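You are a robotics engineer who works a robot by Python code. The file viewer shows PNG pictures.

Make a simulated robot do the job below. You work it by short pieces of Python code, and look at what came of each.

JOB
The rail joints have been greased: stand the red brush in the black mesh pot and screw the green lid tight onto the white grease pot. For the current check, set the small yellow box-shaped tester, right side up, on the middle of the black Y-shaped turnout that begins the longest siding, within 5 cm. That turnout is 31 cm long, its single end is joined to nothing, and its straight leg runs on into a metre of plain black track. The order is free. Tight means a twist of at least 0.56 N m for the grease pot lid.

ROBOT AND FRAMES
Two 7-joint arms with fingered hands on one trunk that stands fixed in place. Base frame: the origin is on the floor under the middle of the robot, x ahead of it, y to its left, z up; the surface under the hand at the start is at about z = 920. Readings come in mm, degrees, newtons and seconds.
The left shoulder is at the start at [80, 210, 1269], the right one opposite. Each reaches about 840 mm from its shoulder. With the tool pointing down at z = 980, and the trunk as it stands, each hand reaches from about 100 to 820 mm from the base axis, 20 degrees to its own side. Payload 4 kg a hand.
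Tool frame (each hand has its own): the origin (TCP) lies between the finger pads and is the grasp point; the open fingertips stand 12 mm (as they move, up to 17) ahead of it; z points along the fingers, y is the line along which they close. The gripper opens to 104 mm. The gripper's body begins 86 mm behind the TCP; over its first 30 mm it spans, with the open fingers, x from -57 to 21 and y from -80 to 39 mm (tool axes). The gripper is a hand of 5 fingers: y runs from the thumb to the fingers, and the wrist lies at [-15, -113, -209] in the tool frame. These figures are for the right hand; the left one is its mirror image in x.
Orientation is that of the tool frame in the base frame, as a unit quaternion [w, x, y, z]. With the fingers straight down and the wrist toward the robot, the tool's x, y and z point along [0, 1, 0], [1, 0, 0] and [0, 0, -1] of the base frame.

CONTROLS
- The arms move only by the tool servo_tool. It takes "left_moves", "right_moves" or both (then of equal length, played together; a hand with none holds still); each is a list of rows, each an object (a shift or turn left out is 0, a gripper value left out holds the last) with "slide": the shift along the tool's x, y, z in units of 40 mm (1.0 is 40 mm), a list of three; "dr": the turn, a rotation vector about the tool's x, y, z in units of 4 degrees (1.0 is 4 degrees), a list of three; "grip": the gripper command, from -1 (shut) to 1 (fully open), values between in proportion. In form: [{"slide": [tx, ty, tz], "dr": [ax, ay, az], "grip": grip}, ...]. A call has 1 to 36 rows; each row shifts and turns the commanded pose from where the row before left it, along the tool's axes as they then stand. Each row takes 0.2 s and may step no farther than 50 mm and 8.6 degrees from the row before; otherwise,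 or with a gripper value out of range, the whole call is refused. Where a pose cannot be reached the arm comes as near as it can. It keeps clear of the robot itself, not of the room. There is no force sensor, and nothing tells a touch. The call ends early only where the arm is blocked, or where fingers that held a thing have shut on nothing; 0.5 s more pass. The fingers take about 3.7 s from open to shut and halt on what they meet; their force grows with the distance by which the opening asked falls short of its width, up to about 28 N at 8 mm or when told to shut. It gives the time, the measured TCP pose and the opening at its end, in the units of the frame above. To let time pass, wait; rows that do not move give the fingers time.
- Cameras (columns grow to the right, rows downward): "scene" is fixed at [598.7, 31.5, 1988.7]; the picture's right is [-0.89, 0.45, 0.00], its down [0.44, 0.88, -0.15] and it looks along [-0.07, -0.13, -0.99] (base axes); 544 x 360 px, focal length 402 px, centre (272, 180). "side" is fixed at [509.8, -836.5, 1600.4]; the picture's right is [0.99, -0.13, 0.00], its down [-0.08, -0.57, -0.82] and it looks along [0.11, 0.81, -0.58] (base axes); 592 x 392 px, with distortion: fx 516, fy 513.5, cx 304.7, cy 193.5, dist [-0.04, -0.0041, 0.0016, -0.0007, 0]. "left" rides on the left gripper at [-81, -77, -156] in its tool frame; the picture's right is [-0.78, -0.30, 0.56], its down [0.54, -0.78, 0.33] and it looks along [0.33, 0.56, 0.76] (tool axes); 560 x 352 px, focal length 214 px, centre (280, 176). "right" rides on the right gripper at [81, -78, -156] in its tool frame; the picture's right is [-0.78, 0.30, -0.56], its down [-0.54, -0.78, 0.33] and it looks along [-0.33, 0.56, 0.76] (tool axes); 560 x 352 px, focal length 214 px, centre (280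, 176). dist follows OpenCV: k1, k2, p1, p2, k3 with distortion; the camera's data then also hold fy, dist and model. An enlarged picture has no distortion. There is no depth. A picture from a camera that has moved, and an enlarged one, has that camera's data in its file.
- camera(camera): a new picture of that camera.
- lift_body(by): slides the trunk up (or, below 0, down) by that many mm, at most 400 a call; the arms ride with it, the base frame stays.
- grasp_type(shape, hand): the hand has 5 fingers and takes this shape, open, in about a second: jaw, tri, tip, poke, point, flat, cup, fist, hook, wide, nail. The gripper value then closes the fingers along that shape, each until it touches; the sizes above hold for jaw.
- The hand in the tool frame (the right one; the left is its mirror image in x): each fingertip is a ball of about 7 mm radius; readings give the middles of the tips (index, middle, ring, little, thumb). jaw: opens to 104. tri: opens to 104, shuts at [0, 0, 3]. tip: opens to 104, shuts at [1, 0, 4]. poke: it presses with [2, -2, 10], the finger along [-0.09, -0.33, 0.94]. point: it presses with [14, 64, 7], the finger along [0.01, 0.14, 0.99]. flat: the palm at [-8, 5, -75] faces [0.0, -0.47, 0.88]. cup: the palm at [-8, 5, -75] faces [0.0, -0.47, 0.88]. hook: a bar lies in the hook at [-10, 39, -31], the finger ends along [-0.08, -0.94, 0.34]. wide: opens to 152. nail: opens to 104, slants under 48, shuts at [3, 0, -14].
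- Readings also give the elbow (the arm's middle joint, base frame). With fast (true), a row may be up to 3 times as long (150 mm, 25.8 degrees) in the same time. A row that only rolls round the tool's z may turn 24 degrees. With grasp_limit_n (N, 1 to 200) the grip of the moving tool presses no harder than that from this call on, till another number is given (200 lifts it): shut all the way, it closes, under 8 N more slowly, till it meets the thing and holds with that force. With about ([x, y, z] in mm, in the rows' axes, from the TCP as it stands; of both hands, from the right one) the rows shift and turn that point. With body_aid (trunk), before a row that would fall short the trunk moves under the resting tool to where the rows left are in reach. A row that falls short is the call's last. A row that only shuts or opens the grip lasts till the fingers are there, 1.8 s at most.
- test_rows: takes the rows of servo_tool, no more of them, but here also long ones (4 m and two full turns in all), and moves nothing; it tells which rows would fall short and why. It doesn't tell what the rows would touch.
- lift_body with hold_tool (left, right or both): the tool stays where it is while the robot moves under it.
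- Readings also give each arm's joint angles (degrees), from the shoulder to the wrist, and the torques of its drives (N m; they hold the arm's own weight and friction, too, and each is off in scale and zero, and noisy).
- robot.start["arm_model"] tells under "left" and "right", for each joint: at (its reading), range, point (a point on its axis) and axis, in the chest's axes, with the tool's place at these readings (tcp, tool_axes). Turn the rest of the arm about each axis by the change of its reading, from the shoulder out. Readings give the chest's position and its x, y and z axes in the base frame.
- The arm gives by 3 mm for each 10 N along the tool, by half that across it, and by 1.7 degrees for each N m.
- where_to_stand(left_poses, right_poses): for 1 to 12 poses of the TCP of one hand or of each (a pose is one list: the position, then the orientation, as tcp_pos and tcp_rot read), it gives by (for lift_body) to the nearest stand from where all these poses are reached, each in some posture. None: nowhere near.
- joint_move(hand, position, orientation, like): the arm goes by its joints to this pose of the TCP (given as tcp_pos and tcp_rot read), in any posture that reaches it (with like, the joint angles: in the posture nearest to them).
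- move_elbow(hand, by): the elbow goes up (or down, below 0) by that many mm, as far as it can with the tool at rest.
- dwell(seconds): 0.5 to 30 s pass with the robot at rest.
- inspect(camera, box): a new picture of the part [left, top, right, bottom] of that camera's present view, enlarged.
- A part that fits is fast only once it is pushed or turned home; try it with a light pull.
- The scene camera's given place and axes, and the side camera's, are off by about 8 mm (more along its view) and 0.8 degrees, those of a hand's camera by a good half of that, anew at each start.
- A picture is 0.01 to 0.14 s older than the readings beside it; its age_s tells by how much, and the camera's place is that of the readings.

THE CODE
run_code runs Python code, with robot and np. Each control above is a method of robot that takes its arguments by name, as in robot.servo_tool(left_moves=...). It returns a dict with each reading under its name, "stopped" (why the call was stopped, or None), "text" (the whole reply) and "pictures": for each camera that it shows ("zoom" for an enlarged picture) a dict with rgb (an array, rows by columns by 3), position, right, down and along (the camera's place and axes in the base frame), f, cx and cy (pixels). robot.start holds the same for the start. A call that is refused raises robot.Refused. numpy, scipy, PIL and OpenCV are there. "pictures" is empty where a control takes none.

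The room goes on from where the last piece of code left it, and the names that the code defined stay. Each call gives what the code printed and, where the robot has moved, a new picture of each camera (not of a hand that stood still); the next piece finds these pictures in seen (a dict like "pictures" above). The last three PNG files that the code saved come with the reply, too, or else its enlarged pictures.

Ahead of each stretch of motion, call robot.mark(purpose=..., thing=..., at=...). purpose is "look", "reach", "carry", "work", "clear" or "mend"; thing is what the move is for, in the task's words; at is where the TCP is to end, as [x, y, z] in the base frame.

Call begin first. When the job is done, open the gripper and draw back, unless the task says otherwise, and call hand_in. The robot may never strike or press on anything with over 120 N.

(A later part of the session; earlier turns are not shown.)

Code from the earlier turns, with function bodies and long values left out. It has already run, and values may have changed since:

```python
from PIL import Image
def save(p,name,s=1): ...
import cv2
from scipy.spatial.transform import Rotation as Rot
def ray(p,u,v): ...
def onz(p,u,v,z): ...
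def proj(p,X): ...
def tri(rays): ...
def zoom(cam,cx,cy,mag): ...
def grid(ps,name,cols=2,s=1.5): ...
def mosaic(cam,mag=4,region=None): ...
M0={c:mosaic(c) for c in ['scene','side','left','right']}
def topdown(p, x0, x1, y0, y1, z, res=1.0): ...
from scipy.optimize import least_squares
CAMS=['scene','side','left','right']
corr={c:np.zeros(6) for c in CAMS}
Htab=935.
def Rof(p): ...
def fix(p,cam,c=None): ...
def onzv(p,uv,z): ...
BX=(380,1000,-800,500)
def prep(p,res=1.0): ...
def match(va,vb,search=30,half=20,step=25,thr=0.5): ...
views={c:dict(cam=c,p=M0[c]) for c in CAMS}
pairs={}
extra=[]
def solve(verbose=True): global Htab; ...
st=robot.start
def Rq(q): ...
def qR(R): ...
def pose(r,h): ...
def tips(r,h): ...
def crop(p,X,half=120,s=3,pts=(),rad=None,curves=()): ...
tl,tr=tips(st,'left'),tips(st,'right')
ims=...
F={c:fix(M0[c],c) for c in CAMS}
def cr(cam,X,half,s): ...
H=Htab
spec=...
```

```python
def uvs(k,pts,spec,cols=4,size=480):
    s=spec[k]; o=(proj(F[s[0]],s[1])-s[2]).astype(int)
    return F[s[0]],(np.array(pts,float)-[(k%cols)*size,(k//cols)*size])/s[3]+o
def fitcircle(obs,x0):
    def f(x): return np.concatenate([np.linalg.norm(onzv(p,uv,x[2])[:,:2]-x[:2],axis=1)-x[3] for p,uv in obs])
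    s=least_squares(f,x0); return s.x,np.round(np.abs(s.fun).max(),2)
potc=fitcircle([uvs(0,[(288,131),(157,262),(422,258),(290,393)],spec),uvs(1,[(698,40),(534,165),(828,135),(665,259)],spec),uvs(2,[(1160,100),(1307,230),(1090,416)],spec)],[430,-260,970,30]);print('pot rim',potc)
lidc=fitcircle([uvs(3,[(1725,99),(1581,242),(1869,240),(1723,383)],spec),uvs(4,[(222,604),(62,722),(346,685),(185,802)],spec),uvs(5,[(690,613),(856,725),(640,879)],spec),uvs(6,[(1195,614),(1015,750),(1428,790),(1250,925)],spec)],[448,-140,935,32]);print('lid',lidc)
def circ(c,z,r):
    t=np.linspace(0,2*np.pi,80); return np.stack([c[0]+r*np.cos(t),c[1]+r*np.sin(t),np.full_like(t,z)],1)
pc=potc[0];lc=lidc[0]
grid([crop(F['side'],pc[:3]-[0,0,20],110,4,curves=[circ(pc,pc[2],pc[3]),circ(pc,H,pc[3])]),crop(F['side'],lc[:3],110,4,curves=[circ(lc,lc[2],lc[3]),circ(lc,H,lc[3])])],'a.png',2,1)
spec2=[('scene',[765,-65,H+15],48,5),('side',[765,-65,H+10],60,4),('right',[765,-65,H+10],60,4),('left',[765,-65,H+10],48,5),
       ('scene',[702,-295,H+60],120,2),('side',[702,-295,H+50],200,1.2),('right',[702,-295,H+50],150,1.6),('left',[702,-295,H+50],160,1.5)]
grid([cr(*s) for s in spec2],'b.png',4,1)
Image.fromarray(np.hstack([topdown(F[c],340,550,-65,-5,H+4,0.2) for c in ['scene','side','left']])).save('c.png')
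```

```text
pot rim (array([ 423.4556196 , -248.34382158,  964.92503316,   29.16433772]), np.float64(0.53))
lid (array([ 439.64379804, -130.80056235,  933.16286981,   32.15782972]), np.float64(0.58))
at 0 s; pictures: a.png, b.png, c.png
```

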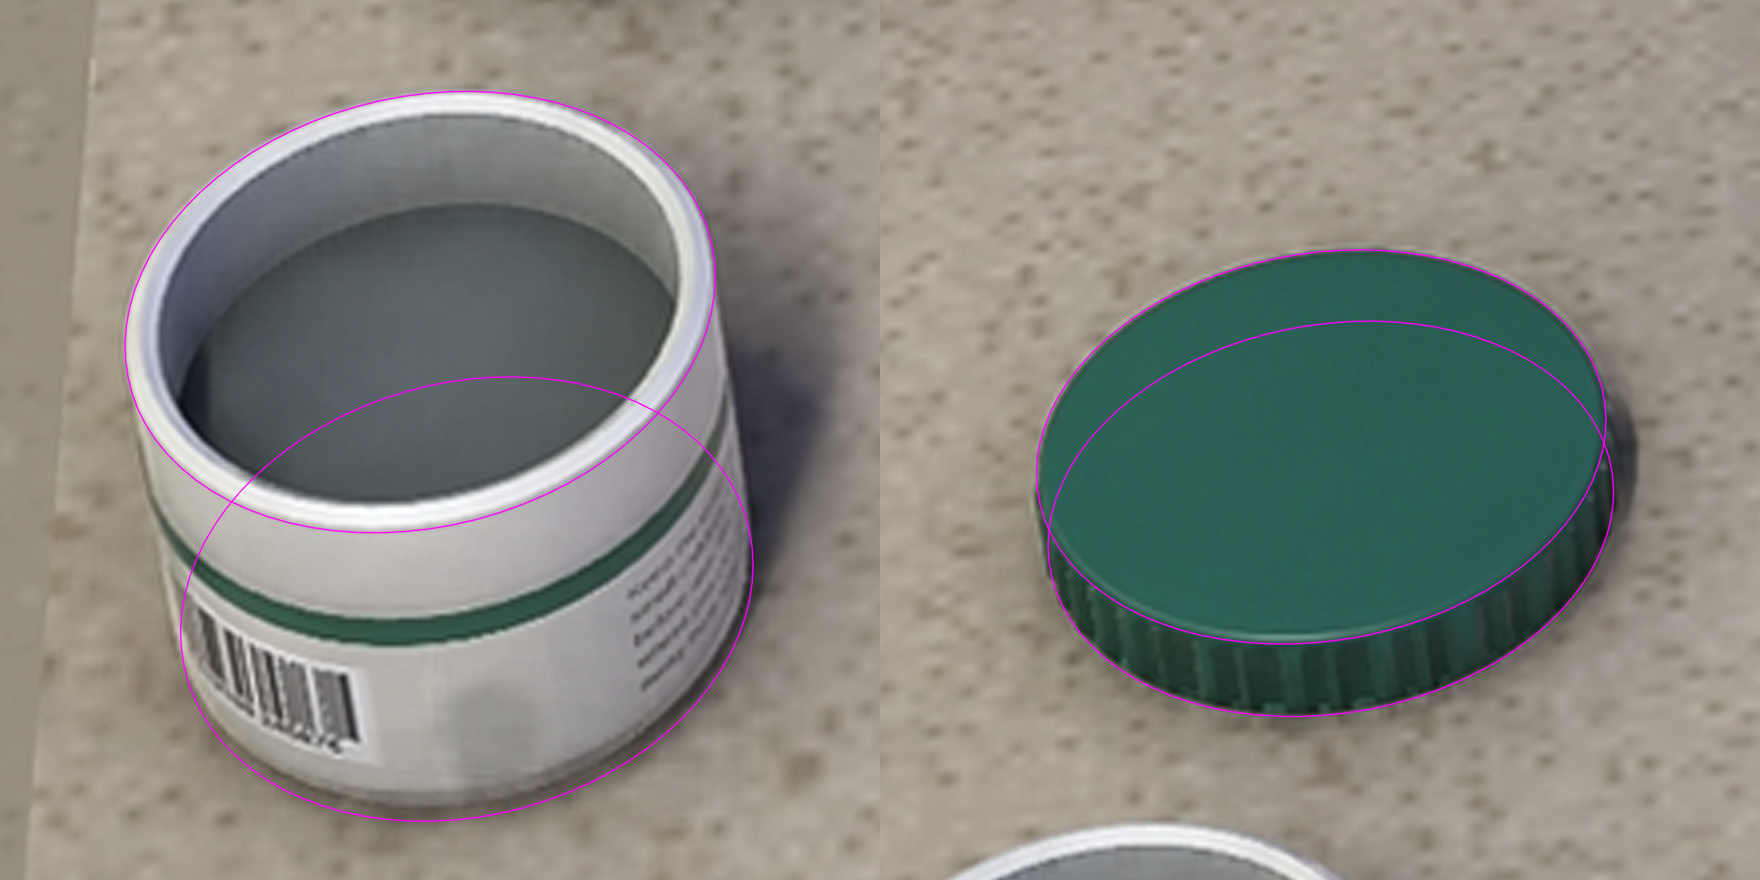

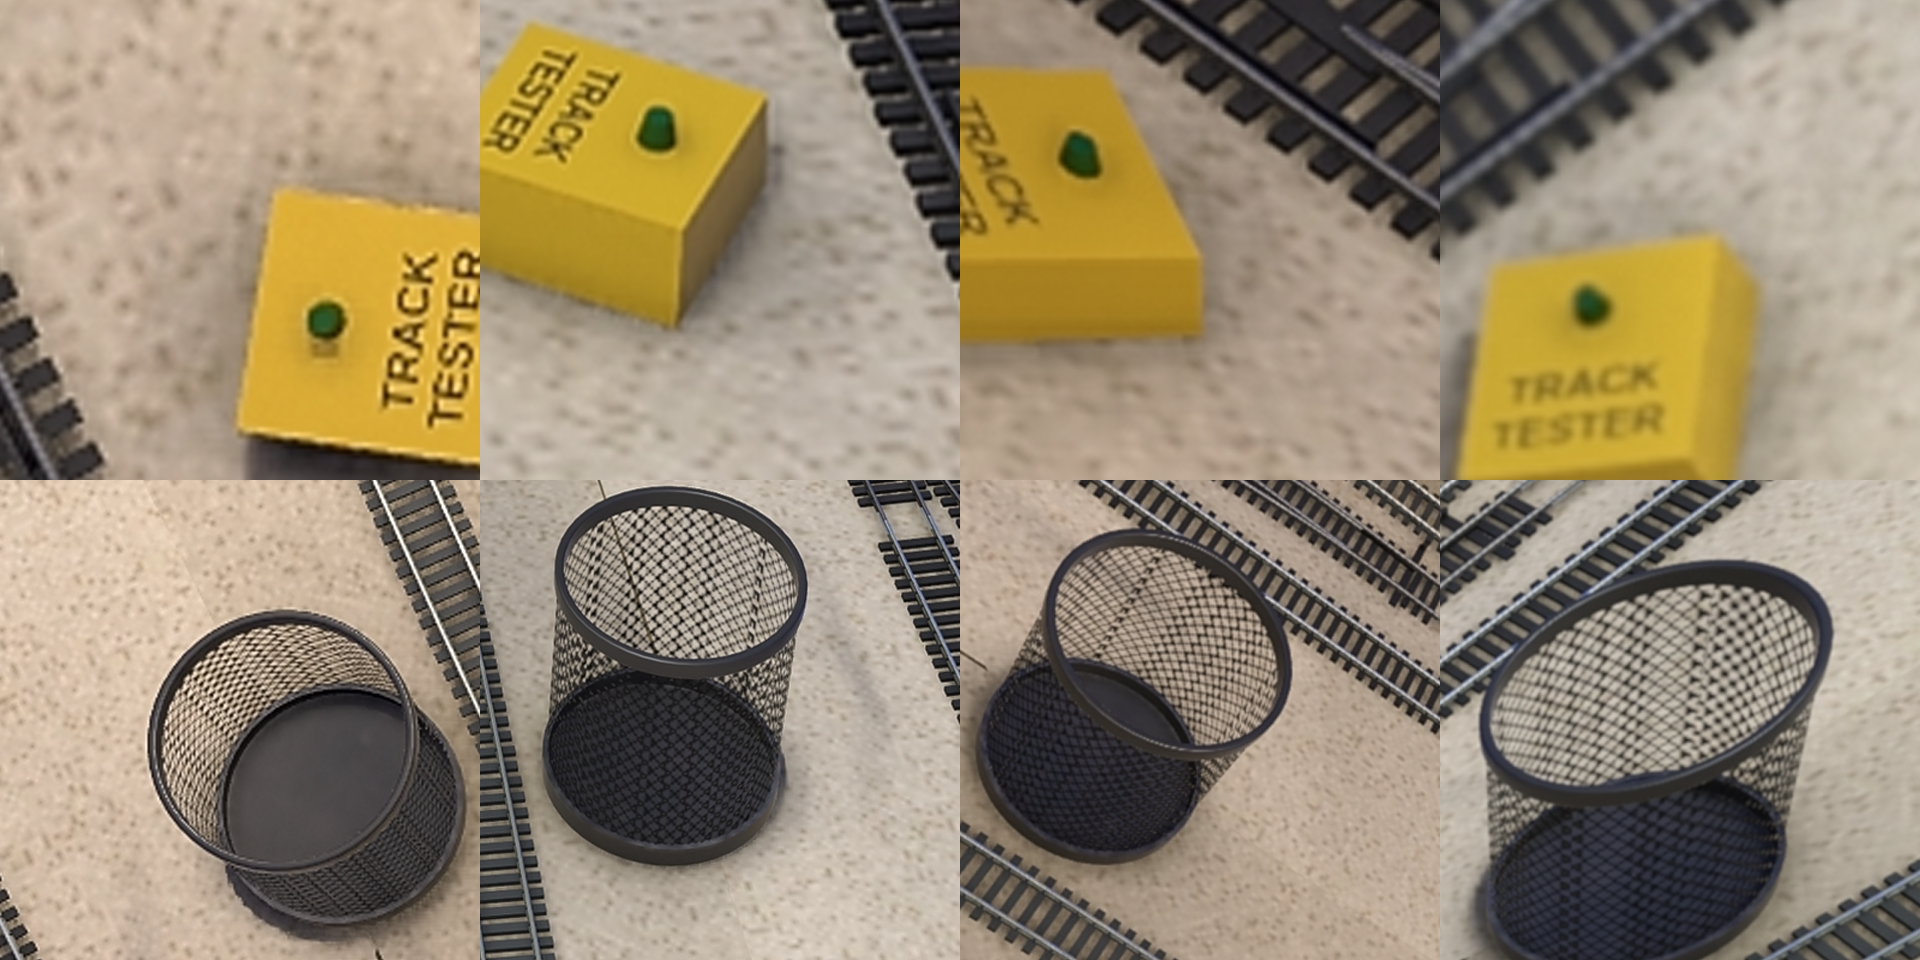

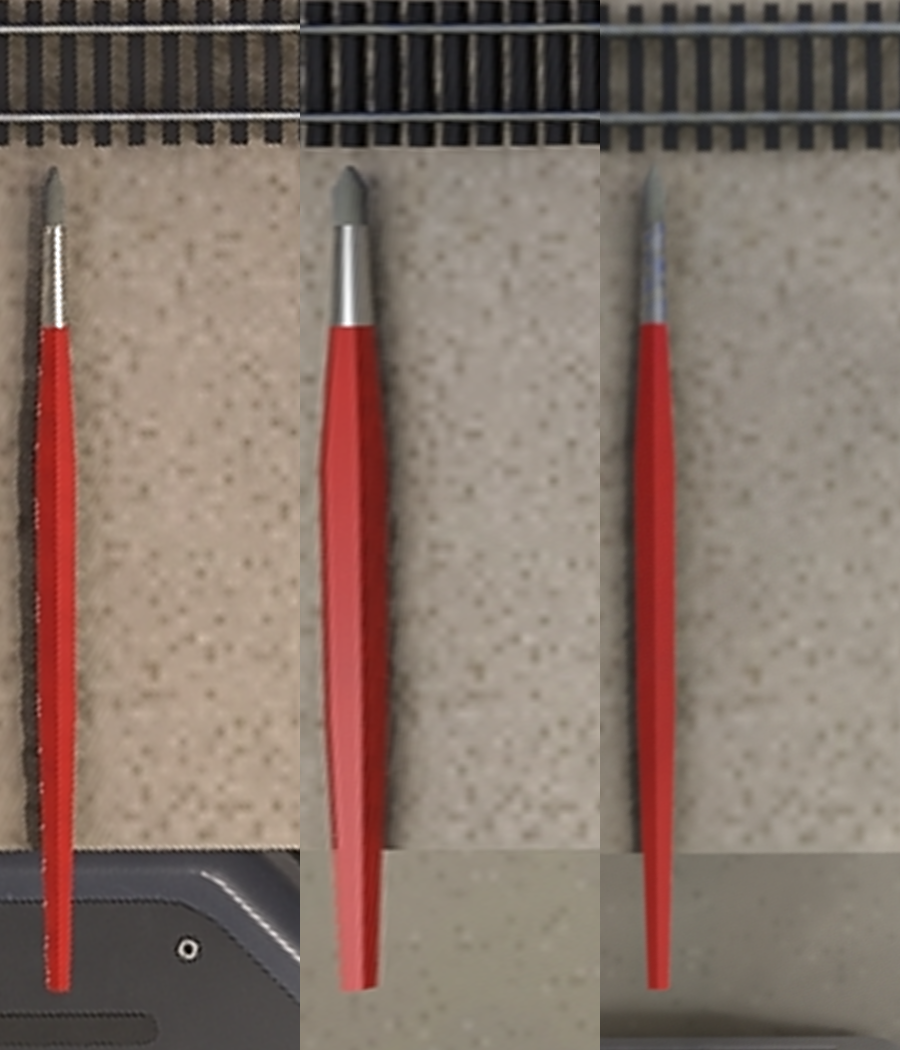

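```python
meshc=fitcircle([uvs(4,[(285,610),(148,742),(420,738),(280,873)],spec2),uvs(5,[(670,487),(555,575),(807,588)],spec2),uvs(6,[(1140,529),(1292,668),(1215,756)],spec2),uvs(7,[(1725,561),(1834,632)],spec2)],[690,-280,1020,40]);print('mesh',meshc)
def tp(*a):
    rs=[]
    for k,pt in a:
        p,uv=uvs(k,[pt],spec2); rs.append(ray(p,*uv[0]))
    return tri(rs)
print(tp((0,(274,190)),(1,(682,229)),(2,(1202,258)),(3,(1719,236))))
print(tp((0,(238,431)),(1,(768,97)),(2,(1107,72)),(3,(1489,267))))
Image.fromarray(np.hstack([topdown(F[c],720,790,-85,-15,H+17,0.15) for c in CAMS])).save('a.png')
Image.fromarray(np.vstack([topdown(F[c],720,920,-220,180,H+3,0.25) for c in ['scene','side']])).save('b.png')
AM=robot.start['arm_model']
def fk(h,q,chest=(3.4,-1.1,1270.0),allf=False):
    m=AM[h]; R=np.eye(3);t=np.zeros(3); pts=[];axs=[]
    for i in range(7):
        a=np.array(m['axis'][i]);a=a/np.linalg.norm(a);p=np.array(m['point'][i])
        pts.append(R@p+t);axs.append(R@a)
        Ri=cv2.Rodrigues(a*np.radians(q[i]-m['at'][i]))[0]
        t=R@(p-Ri@p)+t;R=R@Ri
    C=np.array(st['chest axes']).T
    P=C@(R@np.array(m['tcp'])+t)+chest; Rt=C@R@np.array(m['tool_axes']).T
    if allf: return P,Rt,np.array(pts)@C.T+chest,np.array(axs)@C.T
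    return P,Rt
for h in ['left','right']:
    print(np.round(fk(h,AM[h]['at'])[0],1),np.round(fk(h,AM[h]['at'])[1],3)); print(np.round(fk(h,AM[h]['at'],allf=True)[2]))
print(dir(robot))
import inspect as _i
for n in ['servo_tool','test_rows','joint_move','where_to_stand','grasp_type','lift_body']:
    try: print(n,_i.signature(getattr(robot,n)),getattr(robot,n).__doc__)
    except Exception as e: print(n,e)
```

```text
mesh (array([ 689.66811341, -272.05015208, 1017.84500963,   41.28121222]), np.float64(0.87))
(array([758.1898738 , -69.14419373, 937.83751185]), [0.15911556656691256, 0.15258624498803647, 0.13498005978380606, 0.2764396374468126])
(array([775.68918982, -43.90052505, 937.26431089]), [0.33552532057117485, 0.12288779897923345, 0.20030045106162814, 0.2669064027562573])
[ 463.7   40.7 1256.7] [[-0.001  1.     0.001]
 [ 1.     0.001 -0.   ]
 [-0.     0.001 -1.   ]]
[[  80.  210. 1340.]
 [  80.  210. 1270.]
 [ 164.  237. 1288.]
 [ 356.  318. 1319.]
 [ 341.  231. 1363.]
 [ 350.   56. 1466.]
 [ 392.   56. 1410.]]
[ 473.2 -350.9 1243.7] [[-0.001  1.     0.002]
 [ 1.     0.001  0.   ]
 [ 0.     0.002 -1.   ]]
[[  80. -210. 1340.]
 [  80. -210. 1270.]
 [ 122. -289. 1259.]
 [ 207. -478. 1219.]
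 [ 248. -431. 1294.]
 [ 359. -366. 1453.]
 [ 402. -366. 1397.]]
['Refused', '__class__', '__delattr__', '__dict__', '__dir__', '__doc__', '__eq__', '__firstlineno__', '__format__', '__ge__', '__getattr__', '__getattribute__', '__getstate__', '__gt__', '__hash__', '__init__', '__init_subclass__', '__le__', '__lt__', '__module__', '__ne__', '__new__', '__reduce__', '__reduce_ex__', '__repr__', '__setattr__', '__sizeof__', '__static_attributes__', '__str__', '__subclasshook__', '__weakref__', '_answer', '_n', 'start']
servo_tool (**given) None
test_rows (**given) None
joint_move (**given) None
where_to_stand (**given) None
grasp_type (**given) None
lift_body (**given) None
at 0 s; pictures: a.png, b.png
```

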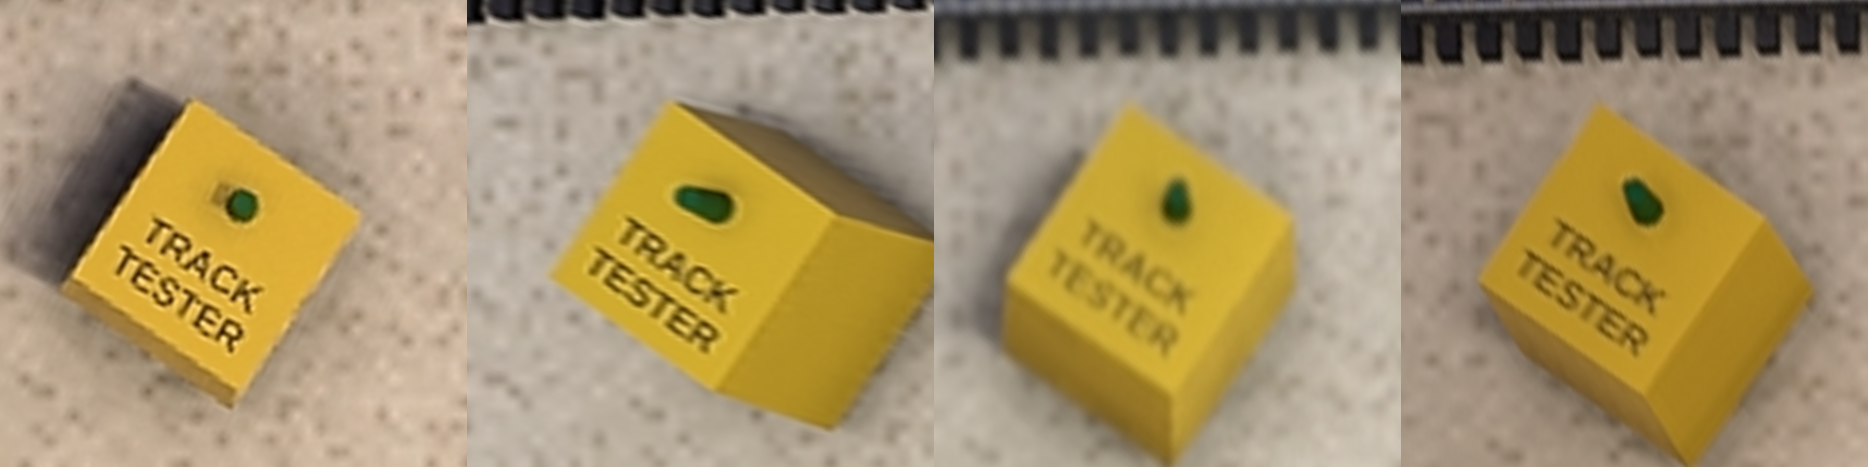

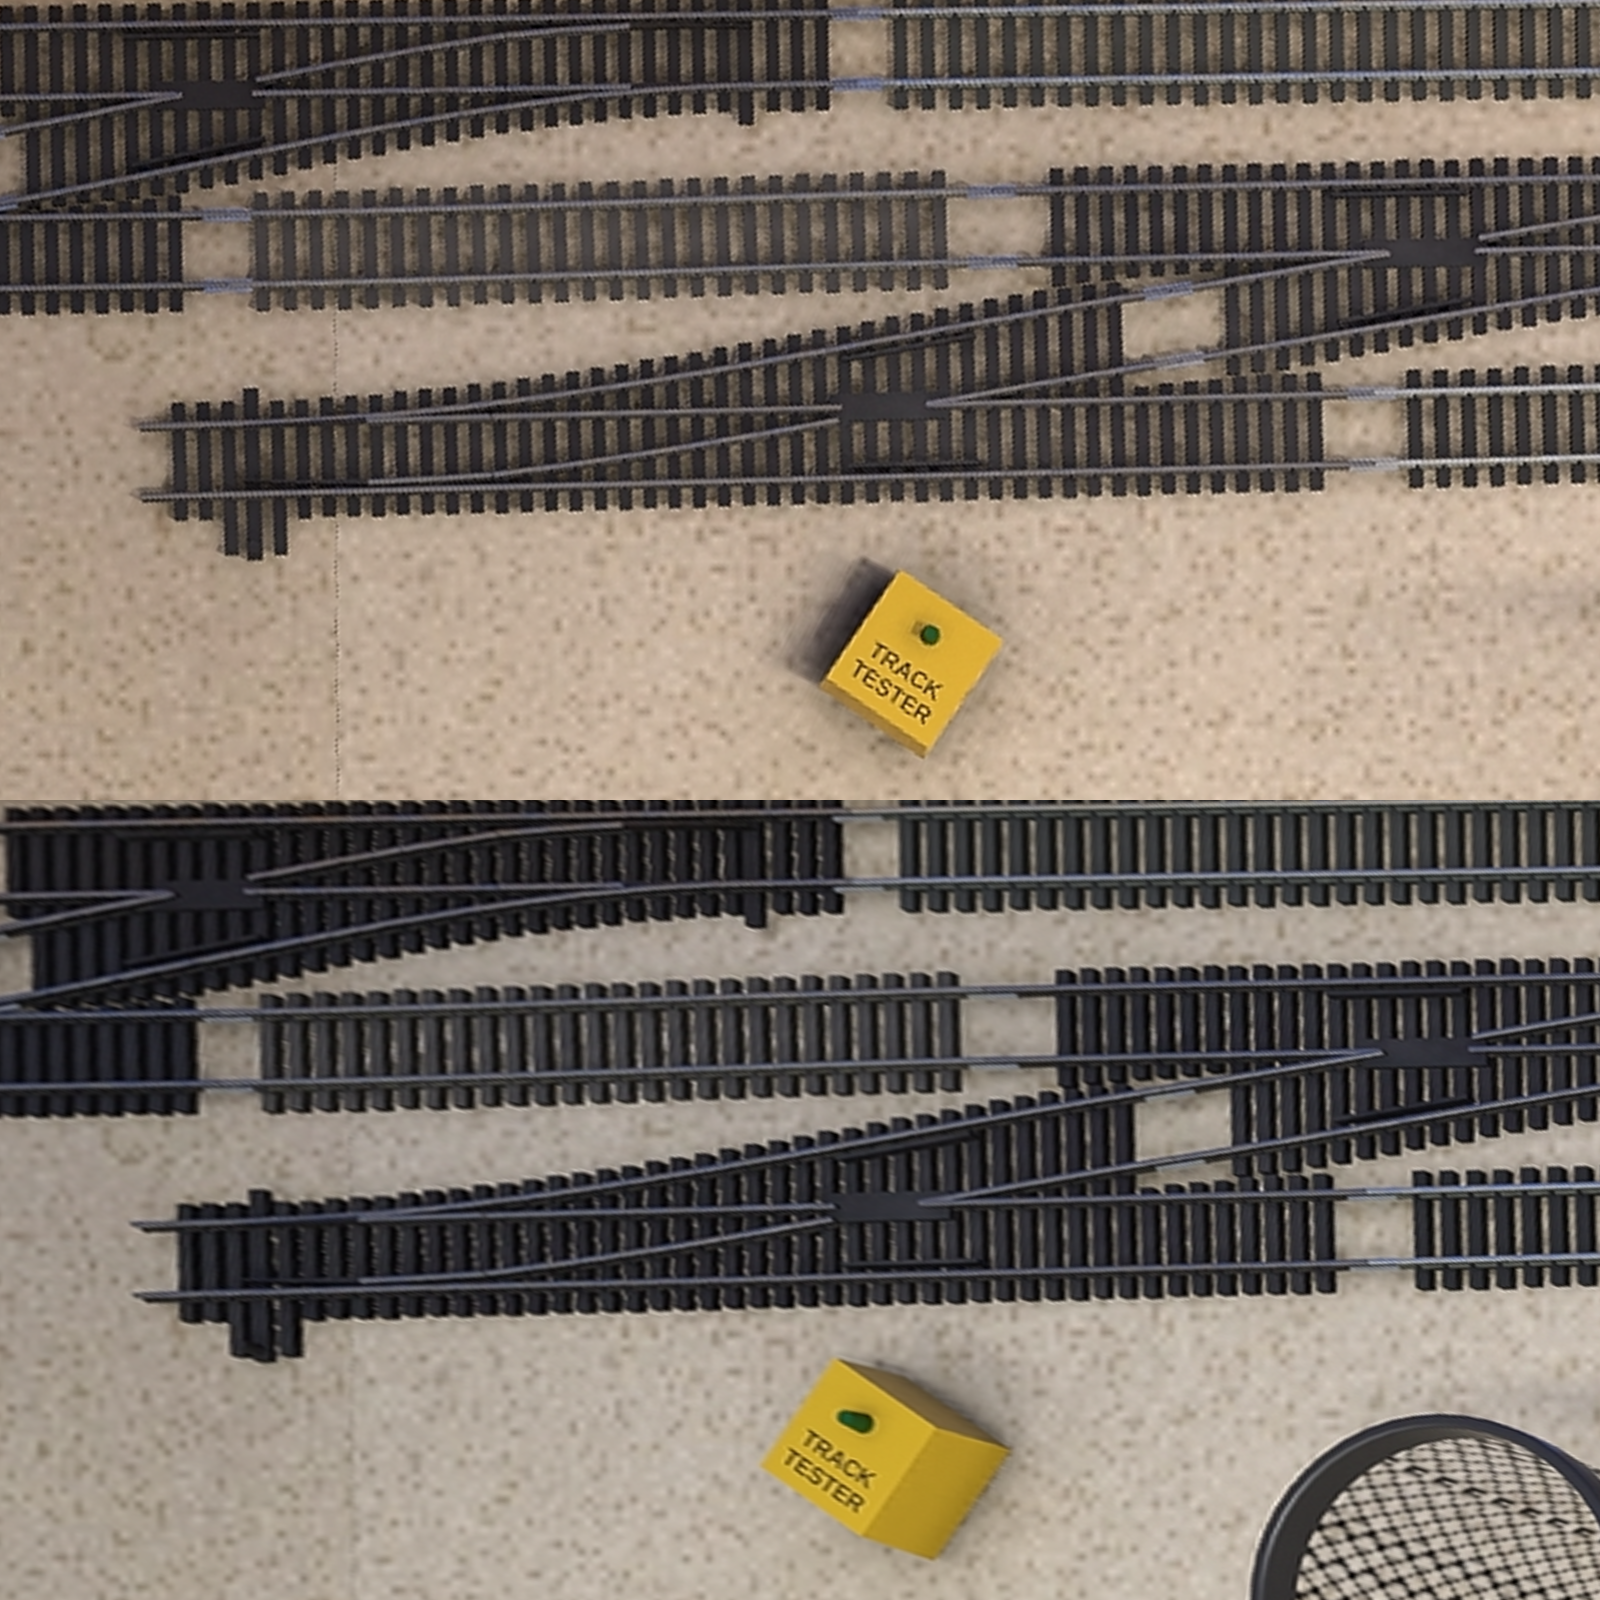

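```python
def Rz(a): return Rot.from_euler('z',a,degrees=True).as_matrix()
def Rx(a): return Rot.from_euler('x',a,degrees=True).as_matrix()
def Ry(a): return Rot.from_euler('y',a,degrees=True).as_matrix()
RD=np.array([[0,1,0],[1,0,0],[0,0,-1.]])
def ori(h,yaw,tilt=0,pitch=0):
    # yaw: azimuth of tool y; tilt>0: index side up; pitch>0: finger side up
    s=1 if h=='right' else -1
    return Rz(yaw)@RD@Rx(-pitch)@Ry(s*tilt)
print(np.round(ori('right',0,30),2),np.round(ori('left',0,30),2),np.round(ori('left',0,0,10),2))
def P7(p,R): return [float(x) for x in p]+qR(R)
for h in ['left','right']:
    q=list(AM[h]['at'])
    for e in [2,10,20,30,40,50]:
        q[3]=e; pts=fk(h,q,allf=True)[2]; print(e,round(np.linalg.norm(pts[5]-pts[1]),1),end='; ')
    print()
for h,yaws,tilts in [('left',[20,35,56],[25,35,45]),('right',[-34,-20],[25,35,45]),('right',[56,70],[-35,-45]),('left',[-34,-60],[-35,-45])]:
    for yaw in yaws:
        for t in tilts:
            R=ori(h,yaw,t,3); p=np.array([814,-8,938.])
            w=p+R@[15 if h=='left' else -15,-114,-209]
            r=robot.where_to_stand(**{h+'_poses':[P7(p,R)]})
            print(h,yaw,t,np.round(w),round(np.linalg.norm((w-[80,210 if h=='left' else -210,0])[:2])),r['text'][:150])
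```

```text
[[ 0.    1.    0.  ]
 [ 0.87  0.    0.5 ]
 [ 0.5   0.   -0.87]] [[ 0.    1.    0.  ]
 [ 0.87  0.   -0.5 ]
 [-0.5   0.   -0.87]] [[ 0.    0.98  0.17]
 [ 1.    0.    0.  ]
 [ 0.    0.17 -0.98]]
2 599.3; 10 594.3; 20 584.0; 30 569.3; 40 550.2; 50 526.9; 
2 599.2; 10 594.2; 20 583.9; 30 569.2; 40 550.1; 50 526.8; 
left 20 25 [ 663.   46. 1115.] 606 by: None
left 20 35 [ 654.   74. 1094.] 590 by: None
left 20 45 [ 646.   99. 1069.] 577 by: None
left 35 25 [ 654.    5. 1115.] 610 by: None
left 35 35 [ 638.   30. 1094.] 586 by: None
left 35 45 [ 624.   52. 1069.] 566 by: -200.0
left 56 25 [ 660.  -53. 1115.] 637 by: None
left 56 35 [ 636.  -36. 1094.] 608 by: None
left 56 45 [ 615.  -20. 1069.] 582 by: None
right -34 25 [ 655.  -23. 1115.] 604 by: None
right -34 35 [ 639.  -49. 1094.] 581 by: None
right -34 45 [ 625.  -72. 1069.] 562 by: -200.0
right -20 25 [ 663.  -62. 1115.] 602 by: None
right -20 35 [ 654.  -90. 1094.] 586 by: None
right -20 45 [ 646. -115. 1069.] 574 by: None
right 56 -35 [ 656.  -50. 1112.] 598 by: None
right 56 -45 [ 632.  -33. 1090.] 580 by: None
right 70 -35 [ 671.  -87. 1112.] 603 by: None
right 70 -45 [ 643.  -76. 1090.] 579 by: None
left -34 -35 [ 652.  -28. 1112.] 619 by: None
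left -34 -45 [ 636.  -53. 1090.] 615 by: None
left -60 -35 [ 659.   45. 1112.] 602 by: None
left -60 -45 [ 634.   29. 1090.] 583 by: None
at 0 s; pictures: scene, side
```

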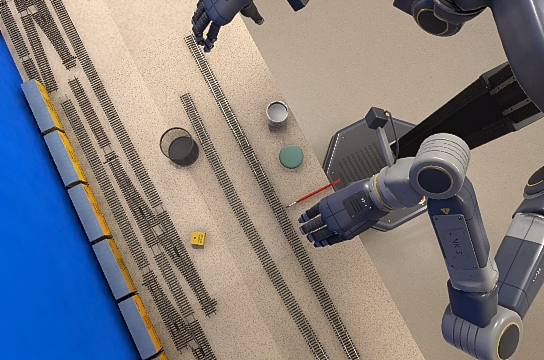

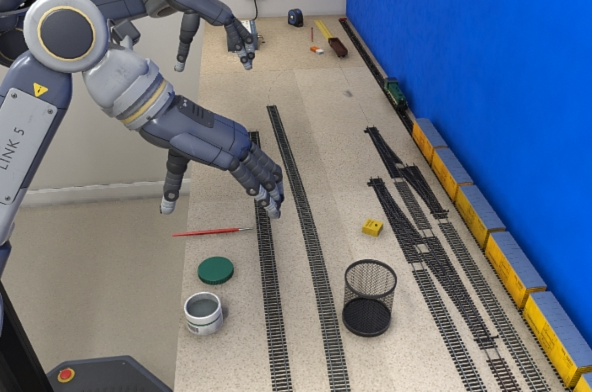

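```python
from scipy.interpolate import CubicSpline, PchipInterpolator
def torows(p,R,poses,grips=None):
    rows=[]
    for i,(p2,R2) in enumerate(poses):
        row={'slide':[float(x) for x in R.T@(np.array(p2)-p)/40],'dr':[float(x) for x in np.degrees(Rot.from_matrix(R.T@R2).as_rotvec())/4]}
        if grips is not None and grips[i] is not None: row['grip']=float(np.clip(grips[i],-1,1))
        rows.append(row);p=np.array(p2,float);R=R2
    return rows
def g_of(w): return w/104*2-1
def slerp(R1,R2,t): return R1@Rot.from_rotvec(t*Rot.from_matrix(R1.T@R2).as_rotvec()).as_matrix()
def ang(R1,R2): return np.degrees(Rot.from_matrix(R1.T@R2).magnitude())
def path(wps,vmax=30,wmax=6,n=None,blend=1.5,ramp=0.25):
    # wps: list of (p,R) including the start; corners are rounded; eased in and out
    L=[max(np.linalg.norm(np.array(b[0],float)-a[0])/vmax,ang(a[1],b[1])/wmax,1e-3) for a,b in zip(wps[:-1],wps[1:])]
    T=np.r_[0,np.cumsum(L)]
    def lin(s):
        i=min(max(np.searchsorted(T,s)-1,0),len(L)-1); t=(s-T[i])/L[i]
        return np.array(wps[i][0],float)*(1-t)+np.array(wps[i+1][0],float)*t, slerp(wps[i][1],wps[i+1][1],t)
    def sm(s):
        for i in range(1,len(L)):
            b0=min(blend,L[i-1]/2);b1=min(blend,L[i]/2)
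            if T[i]-b0<s<T[i]+b1:
                t=(s-T[i]+b0)/(b0+b1);A=lin(T[i]-b0);B=lin(T[i]);C=lin(T[i]+b1)
                return (1-t)**2*A[0]+2*t*(1-t)*B[0]+t*t*C[0], slerp(slerp(A[1],B[1],t),slerp(B[1],C[1],t),t)
        return lin(s)
    if n is None: n=max(1,int(np.ceil(T[-1]/(1-ramp))))
    def ease(t):
        if ramp==0: return t
        v=1/(1-ramp)
        return v*t*t/(2*ramp) if t<ramp else (1-v*(1-t)**2/(2*ramp) if t>1-ramp else v*(t-ramp/2))
    return [sm(T[-1]*ease(k/n)) for k in range(1,n+1)]
cur=robot.start
for h,yaw,t in [('right',-34,35),('right',-34,30),('right',56,-45),('right',56,-52),('left',35,35),('left',-60,-45)]:
    p0,R0=pose(cur,h)
    R=ori(h,yaw,t,3); p=np.array([814,-8 ,938.+175])
    ps=path([(p0,R0),([650,-150 if h=='right' else 50,1100],slerp(R0,R,0.7)),(p,R)])
    r=robot.test_rows(**{h+'_moves':torows(p0,R0,ps)})
    print(h,yaw,t,len(ps),r['text'])
print(r.keys())
```

```text
right -34 35 24 every row is in reach
right fingertips at the last pose, as now bent (base frame): [[863.0, -33.0, 1117.0], [857.0, -45.0, 1107.0], [848.0, -59.0, 1100.0], [833.0, -77.0, 1107.0], [763.0, 27.0, 1108.0]]
right -34 30 24 every row is in reach
right fingertips at the last pose, as now bent (base frame): [[863.0, -34.0, 1116.0], [856.0, -46.0, 1107.0], [847.0, -60.0, 1102.0], [833.0, -77.0, 1111.0], [763.0, 27.0, 1108.0]]
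right 56 -45 24 every row is in reach
right fingertips at the last pose, as now bent (base frame): [[842.0, 43.0, 1110.0], [853.0, 36.0, 1121.0], [860.0, 30.0, 1136.0], [856.0, 29.0, 1160.0], [780.0, -56.0, 1109.0]]
right 56 -52 24 every row is in reach
right fingertips at the last pose, as now bent (base frame): [[843.0, 42.0, 1109.0], [852.0, 36.0, 1122.0], [858.0, 31.0, 1138.0], [851.0, 32.0, 1162.0], [780.0, -57.0, 1109.0]]
left 35 35 19 every row is in reach
left fingertips at the last pose, as now bent (base frame): [[865.0, 21.0, 1118.0], [859.0, 33.0, 1107.0], [851.0, 47.0, 1101.0], [835.0, 64.0, 1108.0], [766.0, -41.0, 1109.0]]
left -60 -45 20 every row is in reach
left fingertips at the last pose, as now bent (base frame): [[841.0, -59.0, 1111.0], [853.0, -53.0, 1123.0], [861.0, -48.0, 1137.0], [856.0, -46.0, 1161.0], [786.0, 45.0, 1110.0]]
dict_keys(['stopped', 'text', 'every row is in reach', 'left fingertips at the last pose, as now bent (base frame)', 'pictures'])
at 0 s; pictures: scene, side
```

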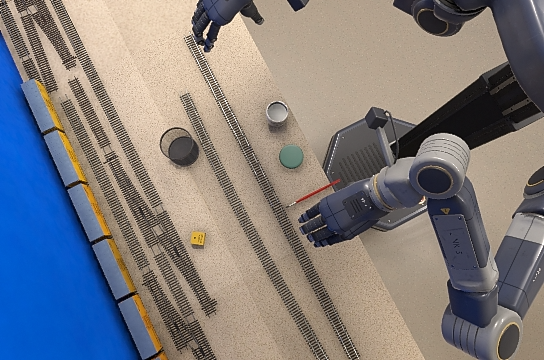

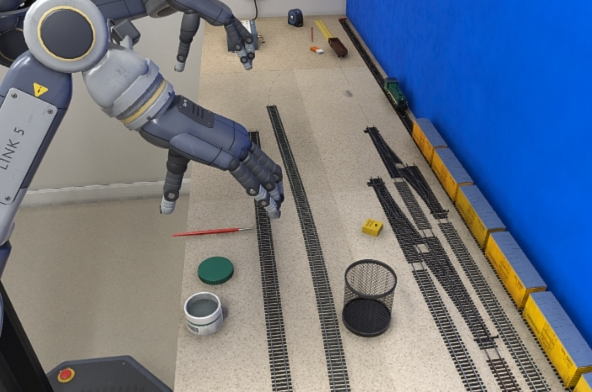

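```python
def test(h,wps,r0=None):
    p0,R0=pose(r0 or cur,h)
    try: return robot.test_rows(**{h+'_moves':torows(p0,R0,wps)})['text'].split('\n'+h+' fingertips')[0]
    except robot.Refused as e: return 'REF '+str(e)
def ik(h,p,R,q0,dz=0,w=0.02):
    rg=np.array(AM[h]['range']); q0=np.array(q0,float)
    def f(q):
        P,Rt=fk(h,q,(3.4,-1.1,1270+dz))
        return np.r_[P-p,np.degrees(cv2.Rodrigues(R.T@Rt)[0].ravel())*3,w*(q-q0)]
    s=least_squares(f,np.clip(q0,rg[:,0]+1.01,rg[:,1]-1.01),bounds=(rg[:,0]+1,rg[:,1]-1))
    return s.x,np.linalg.norm(s.fun[:6])
A=np.array
for h,s in [('right',1),('left',-1)]:
    for y2 in [90,70,50]:
        w=[(A([460,-16,1000.]),ori(h,90*s)),(A([460,-16,920.]),ori(h,90*s)),(A([460,-16,1000.]),ori(h,90*s)),(A([700,-272,1160.]),ori(h,y2*s,-75)),(A([700,-272,1030.]),ori(h,y2*s,-75))]
        print(h,y2,test(h,w))
for h in ['right','left']:
    for s in [1,-1]:
        w=[(A([423,-248,1050.]),ori(h,0 if h=='right' else -45))]+[(A([423,-248,968.]),ori(h,(0 if h=='right' else -45)+s*a)) for a in range(0,300,10)]
        print(h,s,test(h,w))
```

```text
right 90 every row is in reach
right 70 every row is in reach
right 50 every row is in reach
left 90 every row is in reach
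left 70 left hand would fall short: row 5 (row 5: joint 4 at its end (1 is at the shoulder); short by 55.0 mm and 0.0 degrees; the last pose is in reach with the trunk moved by -100.0 mm; with body_aid the robot looks for a place from which the rows are in reach)
left 50 left hand would fall short: row 4, 5 (row 4: joint 4 at its end (1 is at the shoulder); short by 48.0 mm and 10.0 degrees; no clear posture reaches the last pose from here; with body_aid the robot looks for a place from which the rows are in reach)
right 1 right hand would fall short: row 25, 26, 27, 28, 29, 30, 31 (row 25: joint 6, 7 at its end (1 is at the shoulder); short by 1.0 mm and 8.0 degrees; another posture of the arm reaches the last pose; with body_aid the robot looks for a place from which the rows are in reach)
right -1 right hand would fall short: row 25, 26, 27, 28, 29, 30, 31 (row 25: joint 6, 7 at its end (1 is at the shoulder); short by 1.0 mm and 4.0 degrees; another posture of the arm reaches the last pose; with body_aid the robot looks for a place from which the rows are in reach)
left 1 left hand would fall short: row 12, 13, 14, 15, 16, 17, 18, 19, 20, 21, 22, 23, 24, 25, 26, 27, 28, 29, 30, 31 (row 12: joint 4 at its end (1 is at the shoulder); short by 1.0 mm and 4.0 degrees; another posture of the arm reaches the last pose; with body_aid the robot looks for a place from which the rows are in reach)
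left -1 left hand would fall short: row 13, 14, 15, 16, 17, 18, 19, 20, 21, 22, 23, 24, 25, 26, 27, 28, 29, 30, 31 (row 13: joint 4 at its end (1 is at the shoulder); short by 3.0 mm and 12.0 degrees; another posture of the arm reaches the last pose; with body_aid the robot looks for a place from which the rows are in reach)
at 0 s; pictures: scene, side
```

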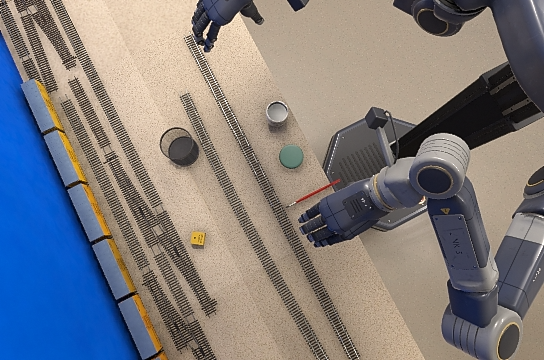

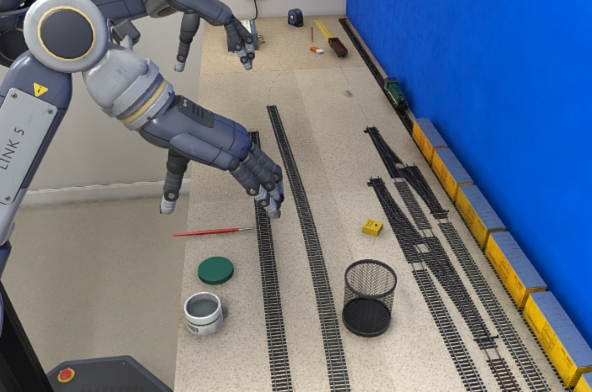

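```python
def show(r,hs=('left','right')):
    print('t',r['clock'],'stopped',r['stopped'],'chest',r.get('chest position'))
    for h in hs:
        for k in ['tcp_pos','tcp_rot','width','fingertips','joint angles','joint torques','elbow']:
            print(' ',h,k,r.get(h+'_'+k))
robot.mark(purpose='reach',thing='red brush',at=[462,-16,915])
cur=robot.grasp_type(shape='nail',hand='right')
print(cur['text'])
grid([zoom('side',215,160,3),zoom('right',320,210,2)],'a.png',2,1.5)
```

```text
clock: 0.9
left_tcp_pos: [465.3, 39.1, 1254.3]
left_tcp_rot: [-0.002, 0.706, 0.708, 0.0]
left_width: 103.7
left_shape: jaw
left_fingertips: [[-5.8, 58.2, 3.3], [11.3, 59.4, 3.4], [28.4, 60.3, -0.5], [42.9, 57.1, -19.2], [0.5, -58.6, 2.3]]
left_joint angles: [18.1, 101.5, -56.9, 97.0, 67.3, -112.4, 68.6]
left_joint torques: [1.16, 14.41, 2.68, -1.29, -0.9, 0.42, 0.03]
left_elbow: [356.0, 316.2, 1320.9]
right_tcp_pos: [476.8, -351.5, 1241.9]
right_tcp_rot: [-0.001, 0.707, 0.707, 0.0]
right_width: 103.4
right_shape: nail
right_fingertips: [[0.6, 58.3, 2.6], [-9.1, -3.6, -43.5], [-24.6, -8.0, -49.2], [-36.4, -10.6, -56.6], [0.1, -59.2, 1.9]]
right_joint angles: [62.3, 83.2, -39.2, 96.8, 69.2, -107.0, 19.3]
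right_joint torques: [-0.21, 11.76, 4.46, 0.73, -0.27, 0.8, 0.02]
right_elbow: [208.3, -479.5, 1217.5]
trunk travel left (down, up): [-644.0, 196.0]
chest position: [3.3, -1.0, 1270.0]
chest axes: [[1.0, 0.0, -0.0026], [0.0, 1.0, 0.0009], [0.0026, -0.0009, 1.0]]
at 1 s; pictures: scene, side, a.png
```

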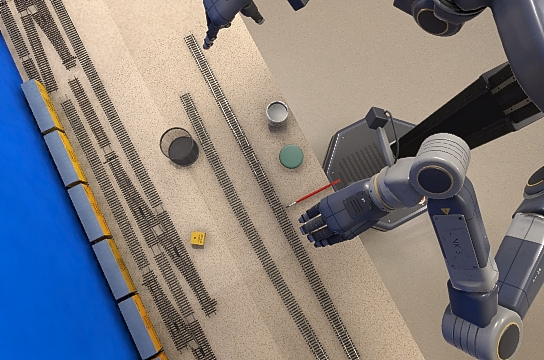

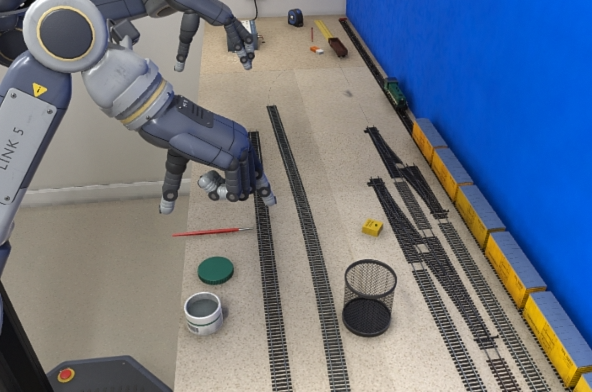

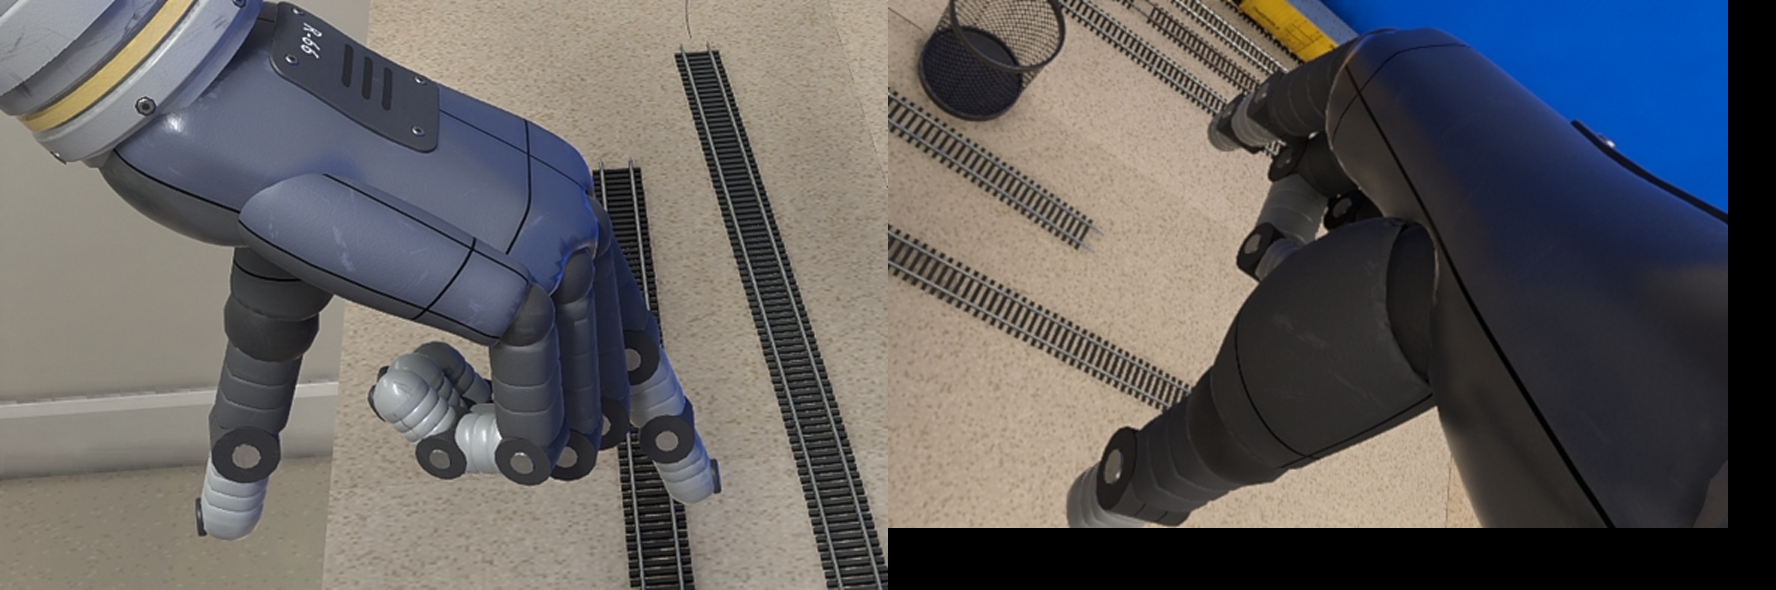

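```python
def zf(cam,cx,cy,mag):
    p=dict(zoom(cam,cx,cy,mag)); p['cx']-=0.5; p['cy']-=0.5; return fix(p,cam)
z=zf('side',215,160,3); p0,R0=pose(cur,'right')
def ontoolx(z,uv,x,p0,R0):
    o,d=ray(z,*uv); o=R0.T@(o-p0); d=R0.T@d; return np.round(o+d*(x-o[0])/d[0],1)
for n,uv,x in [('little PIP',(521,462),-49),('little DIP',(440,458),-46),('little MCP',(527,315),-50),('ring PIP',(568,456),-36),('mid PIP',(603,425),-19),('idx PIP',(630,357),-2),('idx DIP',(665,441),-4),('thumb IP',(245,455),-8),('thumb MCP',(270,320),0),('palm edge',(400,300),-55),('palm heel',(170,230),-40)]:
    print(n,ontoolx(z,np.array(uv)/1.5,x,p0,R0))
cmd={h:pose(cur,h) for h in ['left','right']}
LOG=[]
def run(poses,grips=None,**kw):
    # poses: {hand:[(p,R),...]}
    global cur
    n=max(len(v) for v in poses.values()); args={}
    for h,ps in poses.items():
        ps=list(ps)+[ps[-1]]*(n-len(ps))
        g=(grips or {}).get(h)
        if g is not None and np.isscalar(g): g=[g]*n
        args[h+'_moves']=torows(*cmd[h],ps,g)
    cur=robot.servo_tool(**args,**kw); LOG.append(cur)
    for h,ps in poses.items():
        cmd[h]=(np.array(ps[-1][0],float),ps[-1][1]); p,R=pose(cur,h)
        print(h,'rows',n,'t',cur['clock'],'stopped',cur['stopped'],'at',p,'err',np.round(p-cmd[h][0],1),np.round(np.degrees(Rot.from_matrix(R@cmd[h][1].T).as_rotvec()),2),'w',cur[h+'_width'])
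        print('   tips',cur[h+'_fingertips'],'\n   q',cur[h+'_joint angles'],'tq',cur[h+'_joint torques'],'elbow',cur[h+'_elbow'],'chest',cur['chest position'])
    return cur
Rb=ori('right',90.4)
ps=path([cmd['right'],(A([465,-60,1030.]),ori('right',82)),(A([463,-16,955.]),Rb)],vmax=35,wmax=7,blend=4)
print(len(ps),test('right',ps))
r=run({'right':ps},{'right':g_of(20)})
print(r['text'])
```

```text
little PIP [-49.   16.7 -41.3]
little DIP [-46.   -1.7 -41.9]
little MCP [-50.   21.  -81.4]
ring PIP [-36.   27.2 -32.8]
mid PIP [-19.   36.  -29.2]
idx PIP [ -2.   43.8 -37.3]
idx DIP [ -4.   51.4 -12.5]
thumb IP [ -8.  -51.8 -19.9]
thumb MCP [  0.  -41.8 -53.4]
palm edge [-55.   -5.4 -90.3]
palm heel [ -40.   -53.1 -102.2]
19 every row is in reach
Traceback (most recent call last):
  File "code13", line 28, in <module>
    r=run({'right':ps},{'right':g_of(20)})
  File "code13", line 19, in run
    cur=robot.servo_tool(**args,**kw); LOG.append(cur)
Refused: row 11 steps farther than a row can; nothing moved
at 1 s; pictures: scene, side, 161_zoom.png
```

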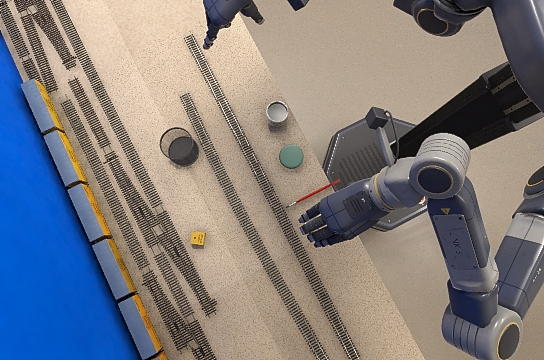

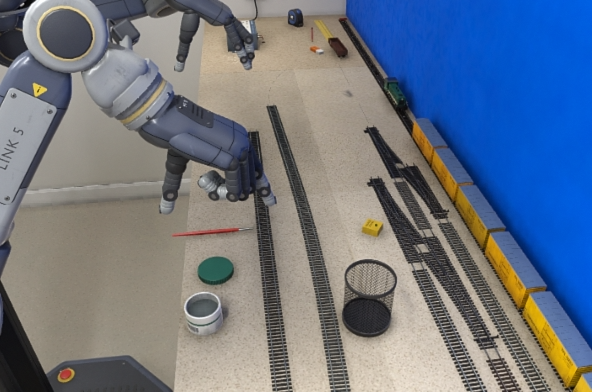

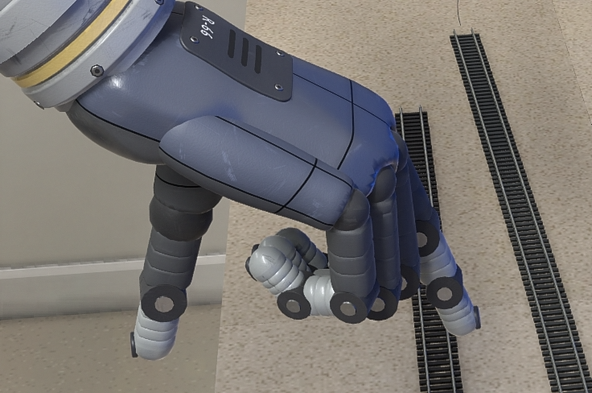

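```python
_path0=path
def path(wps,vmax=30,wmax=6,n=None,blend=1.5,ramp=0.25):
    d=[(np.array(wps[0][0],float),wps[0][1])]+_path0(wps,vmax,wmax,n=150,blend=blend,ramp=0)
    return _path0(d,vmax,wmax,n=n,blend=0,ramp=ramp)
ps=path([cmd['right'],(A([465,-60,1030.]),ori('right',82)),(A([463,-16,955.]),Rb)],vmax=35,wmax=7,blend=4)
print(len(ps),test('right',ps))
r=run({'right':ps},{'right':g_of(20)})
print(r['text'])
```

```text
19 every row is in reach
right rows 19 t 5.6 stopped None at [460.9 -16.2 954.3] err [-2.1 -0.2 -0.7] [-0.11 -0.23 -0.06] w 20.8
   tips [[3.3, 16.8, -14.3], [-8.7, -3.6, -47.4], [-25.3, -7.4, -54.0], [-36.5, -8.3, -61.9], [1.9, -18.7, -14.9]] 
   q [29.7, 54.2, -70.7, 85.5, 77.5, -76.2, -45.7] tq [0.17, 9.93, 4.54, 4.52, 0.48, 0.53, 0.02] elbow [277.0, -345.1, 1087.1] chest [4.2, 0.3, 1268.4]
clock: 5.6
left_tcp_pos: [466.5, 41.3, 1255.1]
left_tcp_rot: [-0.002, 0.706, 0.708, -0.001]
left_width: 103.7
left_shape: jaw
left_fingertips: [[-5.8, 58.2, 3.3], [11.3, 59.4, 3.4], [28.4, 60.3, -0.5], [42.9, 57.1, -19.2], [0.5, -58.6, 2.3]]
left_joint angles: [18.1, 101.6, -56.9, 97.1, 67.3, -112.4, 68.6]
left_joint torques: [1.05, 15.26, 2.96, -1.63, -0.91, 0.41, 0.05]
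left_elbow: [355.2, 315.3, 1317.9]
right_tcp_pos: [460.9, -16.2, 954.3]
right_tcp_rot: [0.002, -0.003, 1.0, -0.001]
right_width: 20.8
right_shape: nail
right_fingertips: [[3.3, 16.8, -14.3], [-8.7, -3.6, -47.4], [-25.3, -7.4, -54.0], [-36.5, -8.3, -61.9], [1.9, -18.7, -14.9]]
right_joint angles: [29.7, 54.2, -70.7, 85.5, 77.5, -76.2, -45.7]
right_joint torques: [0.17, 9.93, 4.54, 4.52, 0.48, 0.53, 0.02]
right_elbow: [277.0, -345.1, 1087.1]
right joints allow a turn about the tool's z of: [120.0, -130.0]
trunk travel left (down, up): [-644.0, 196.0]
chest position: [4.2, 0.3, 1268.4]
chest axes: [[1.0, 0.0, -0.0029], [0.0, 1.0, 0.0001], [0.0029, -0.0001, 1.0]]
at 6 s; pictures: scene, right, side
```

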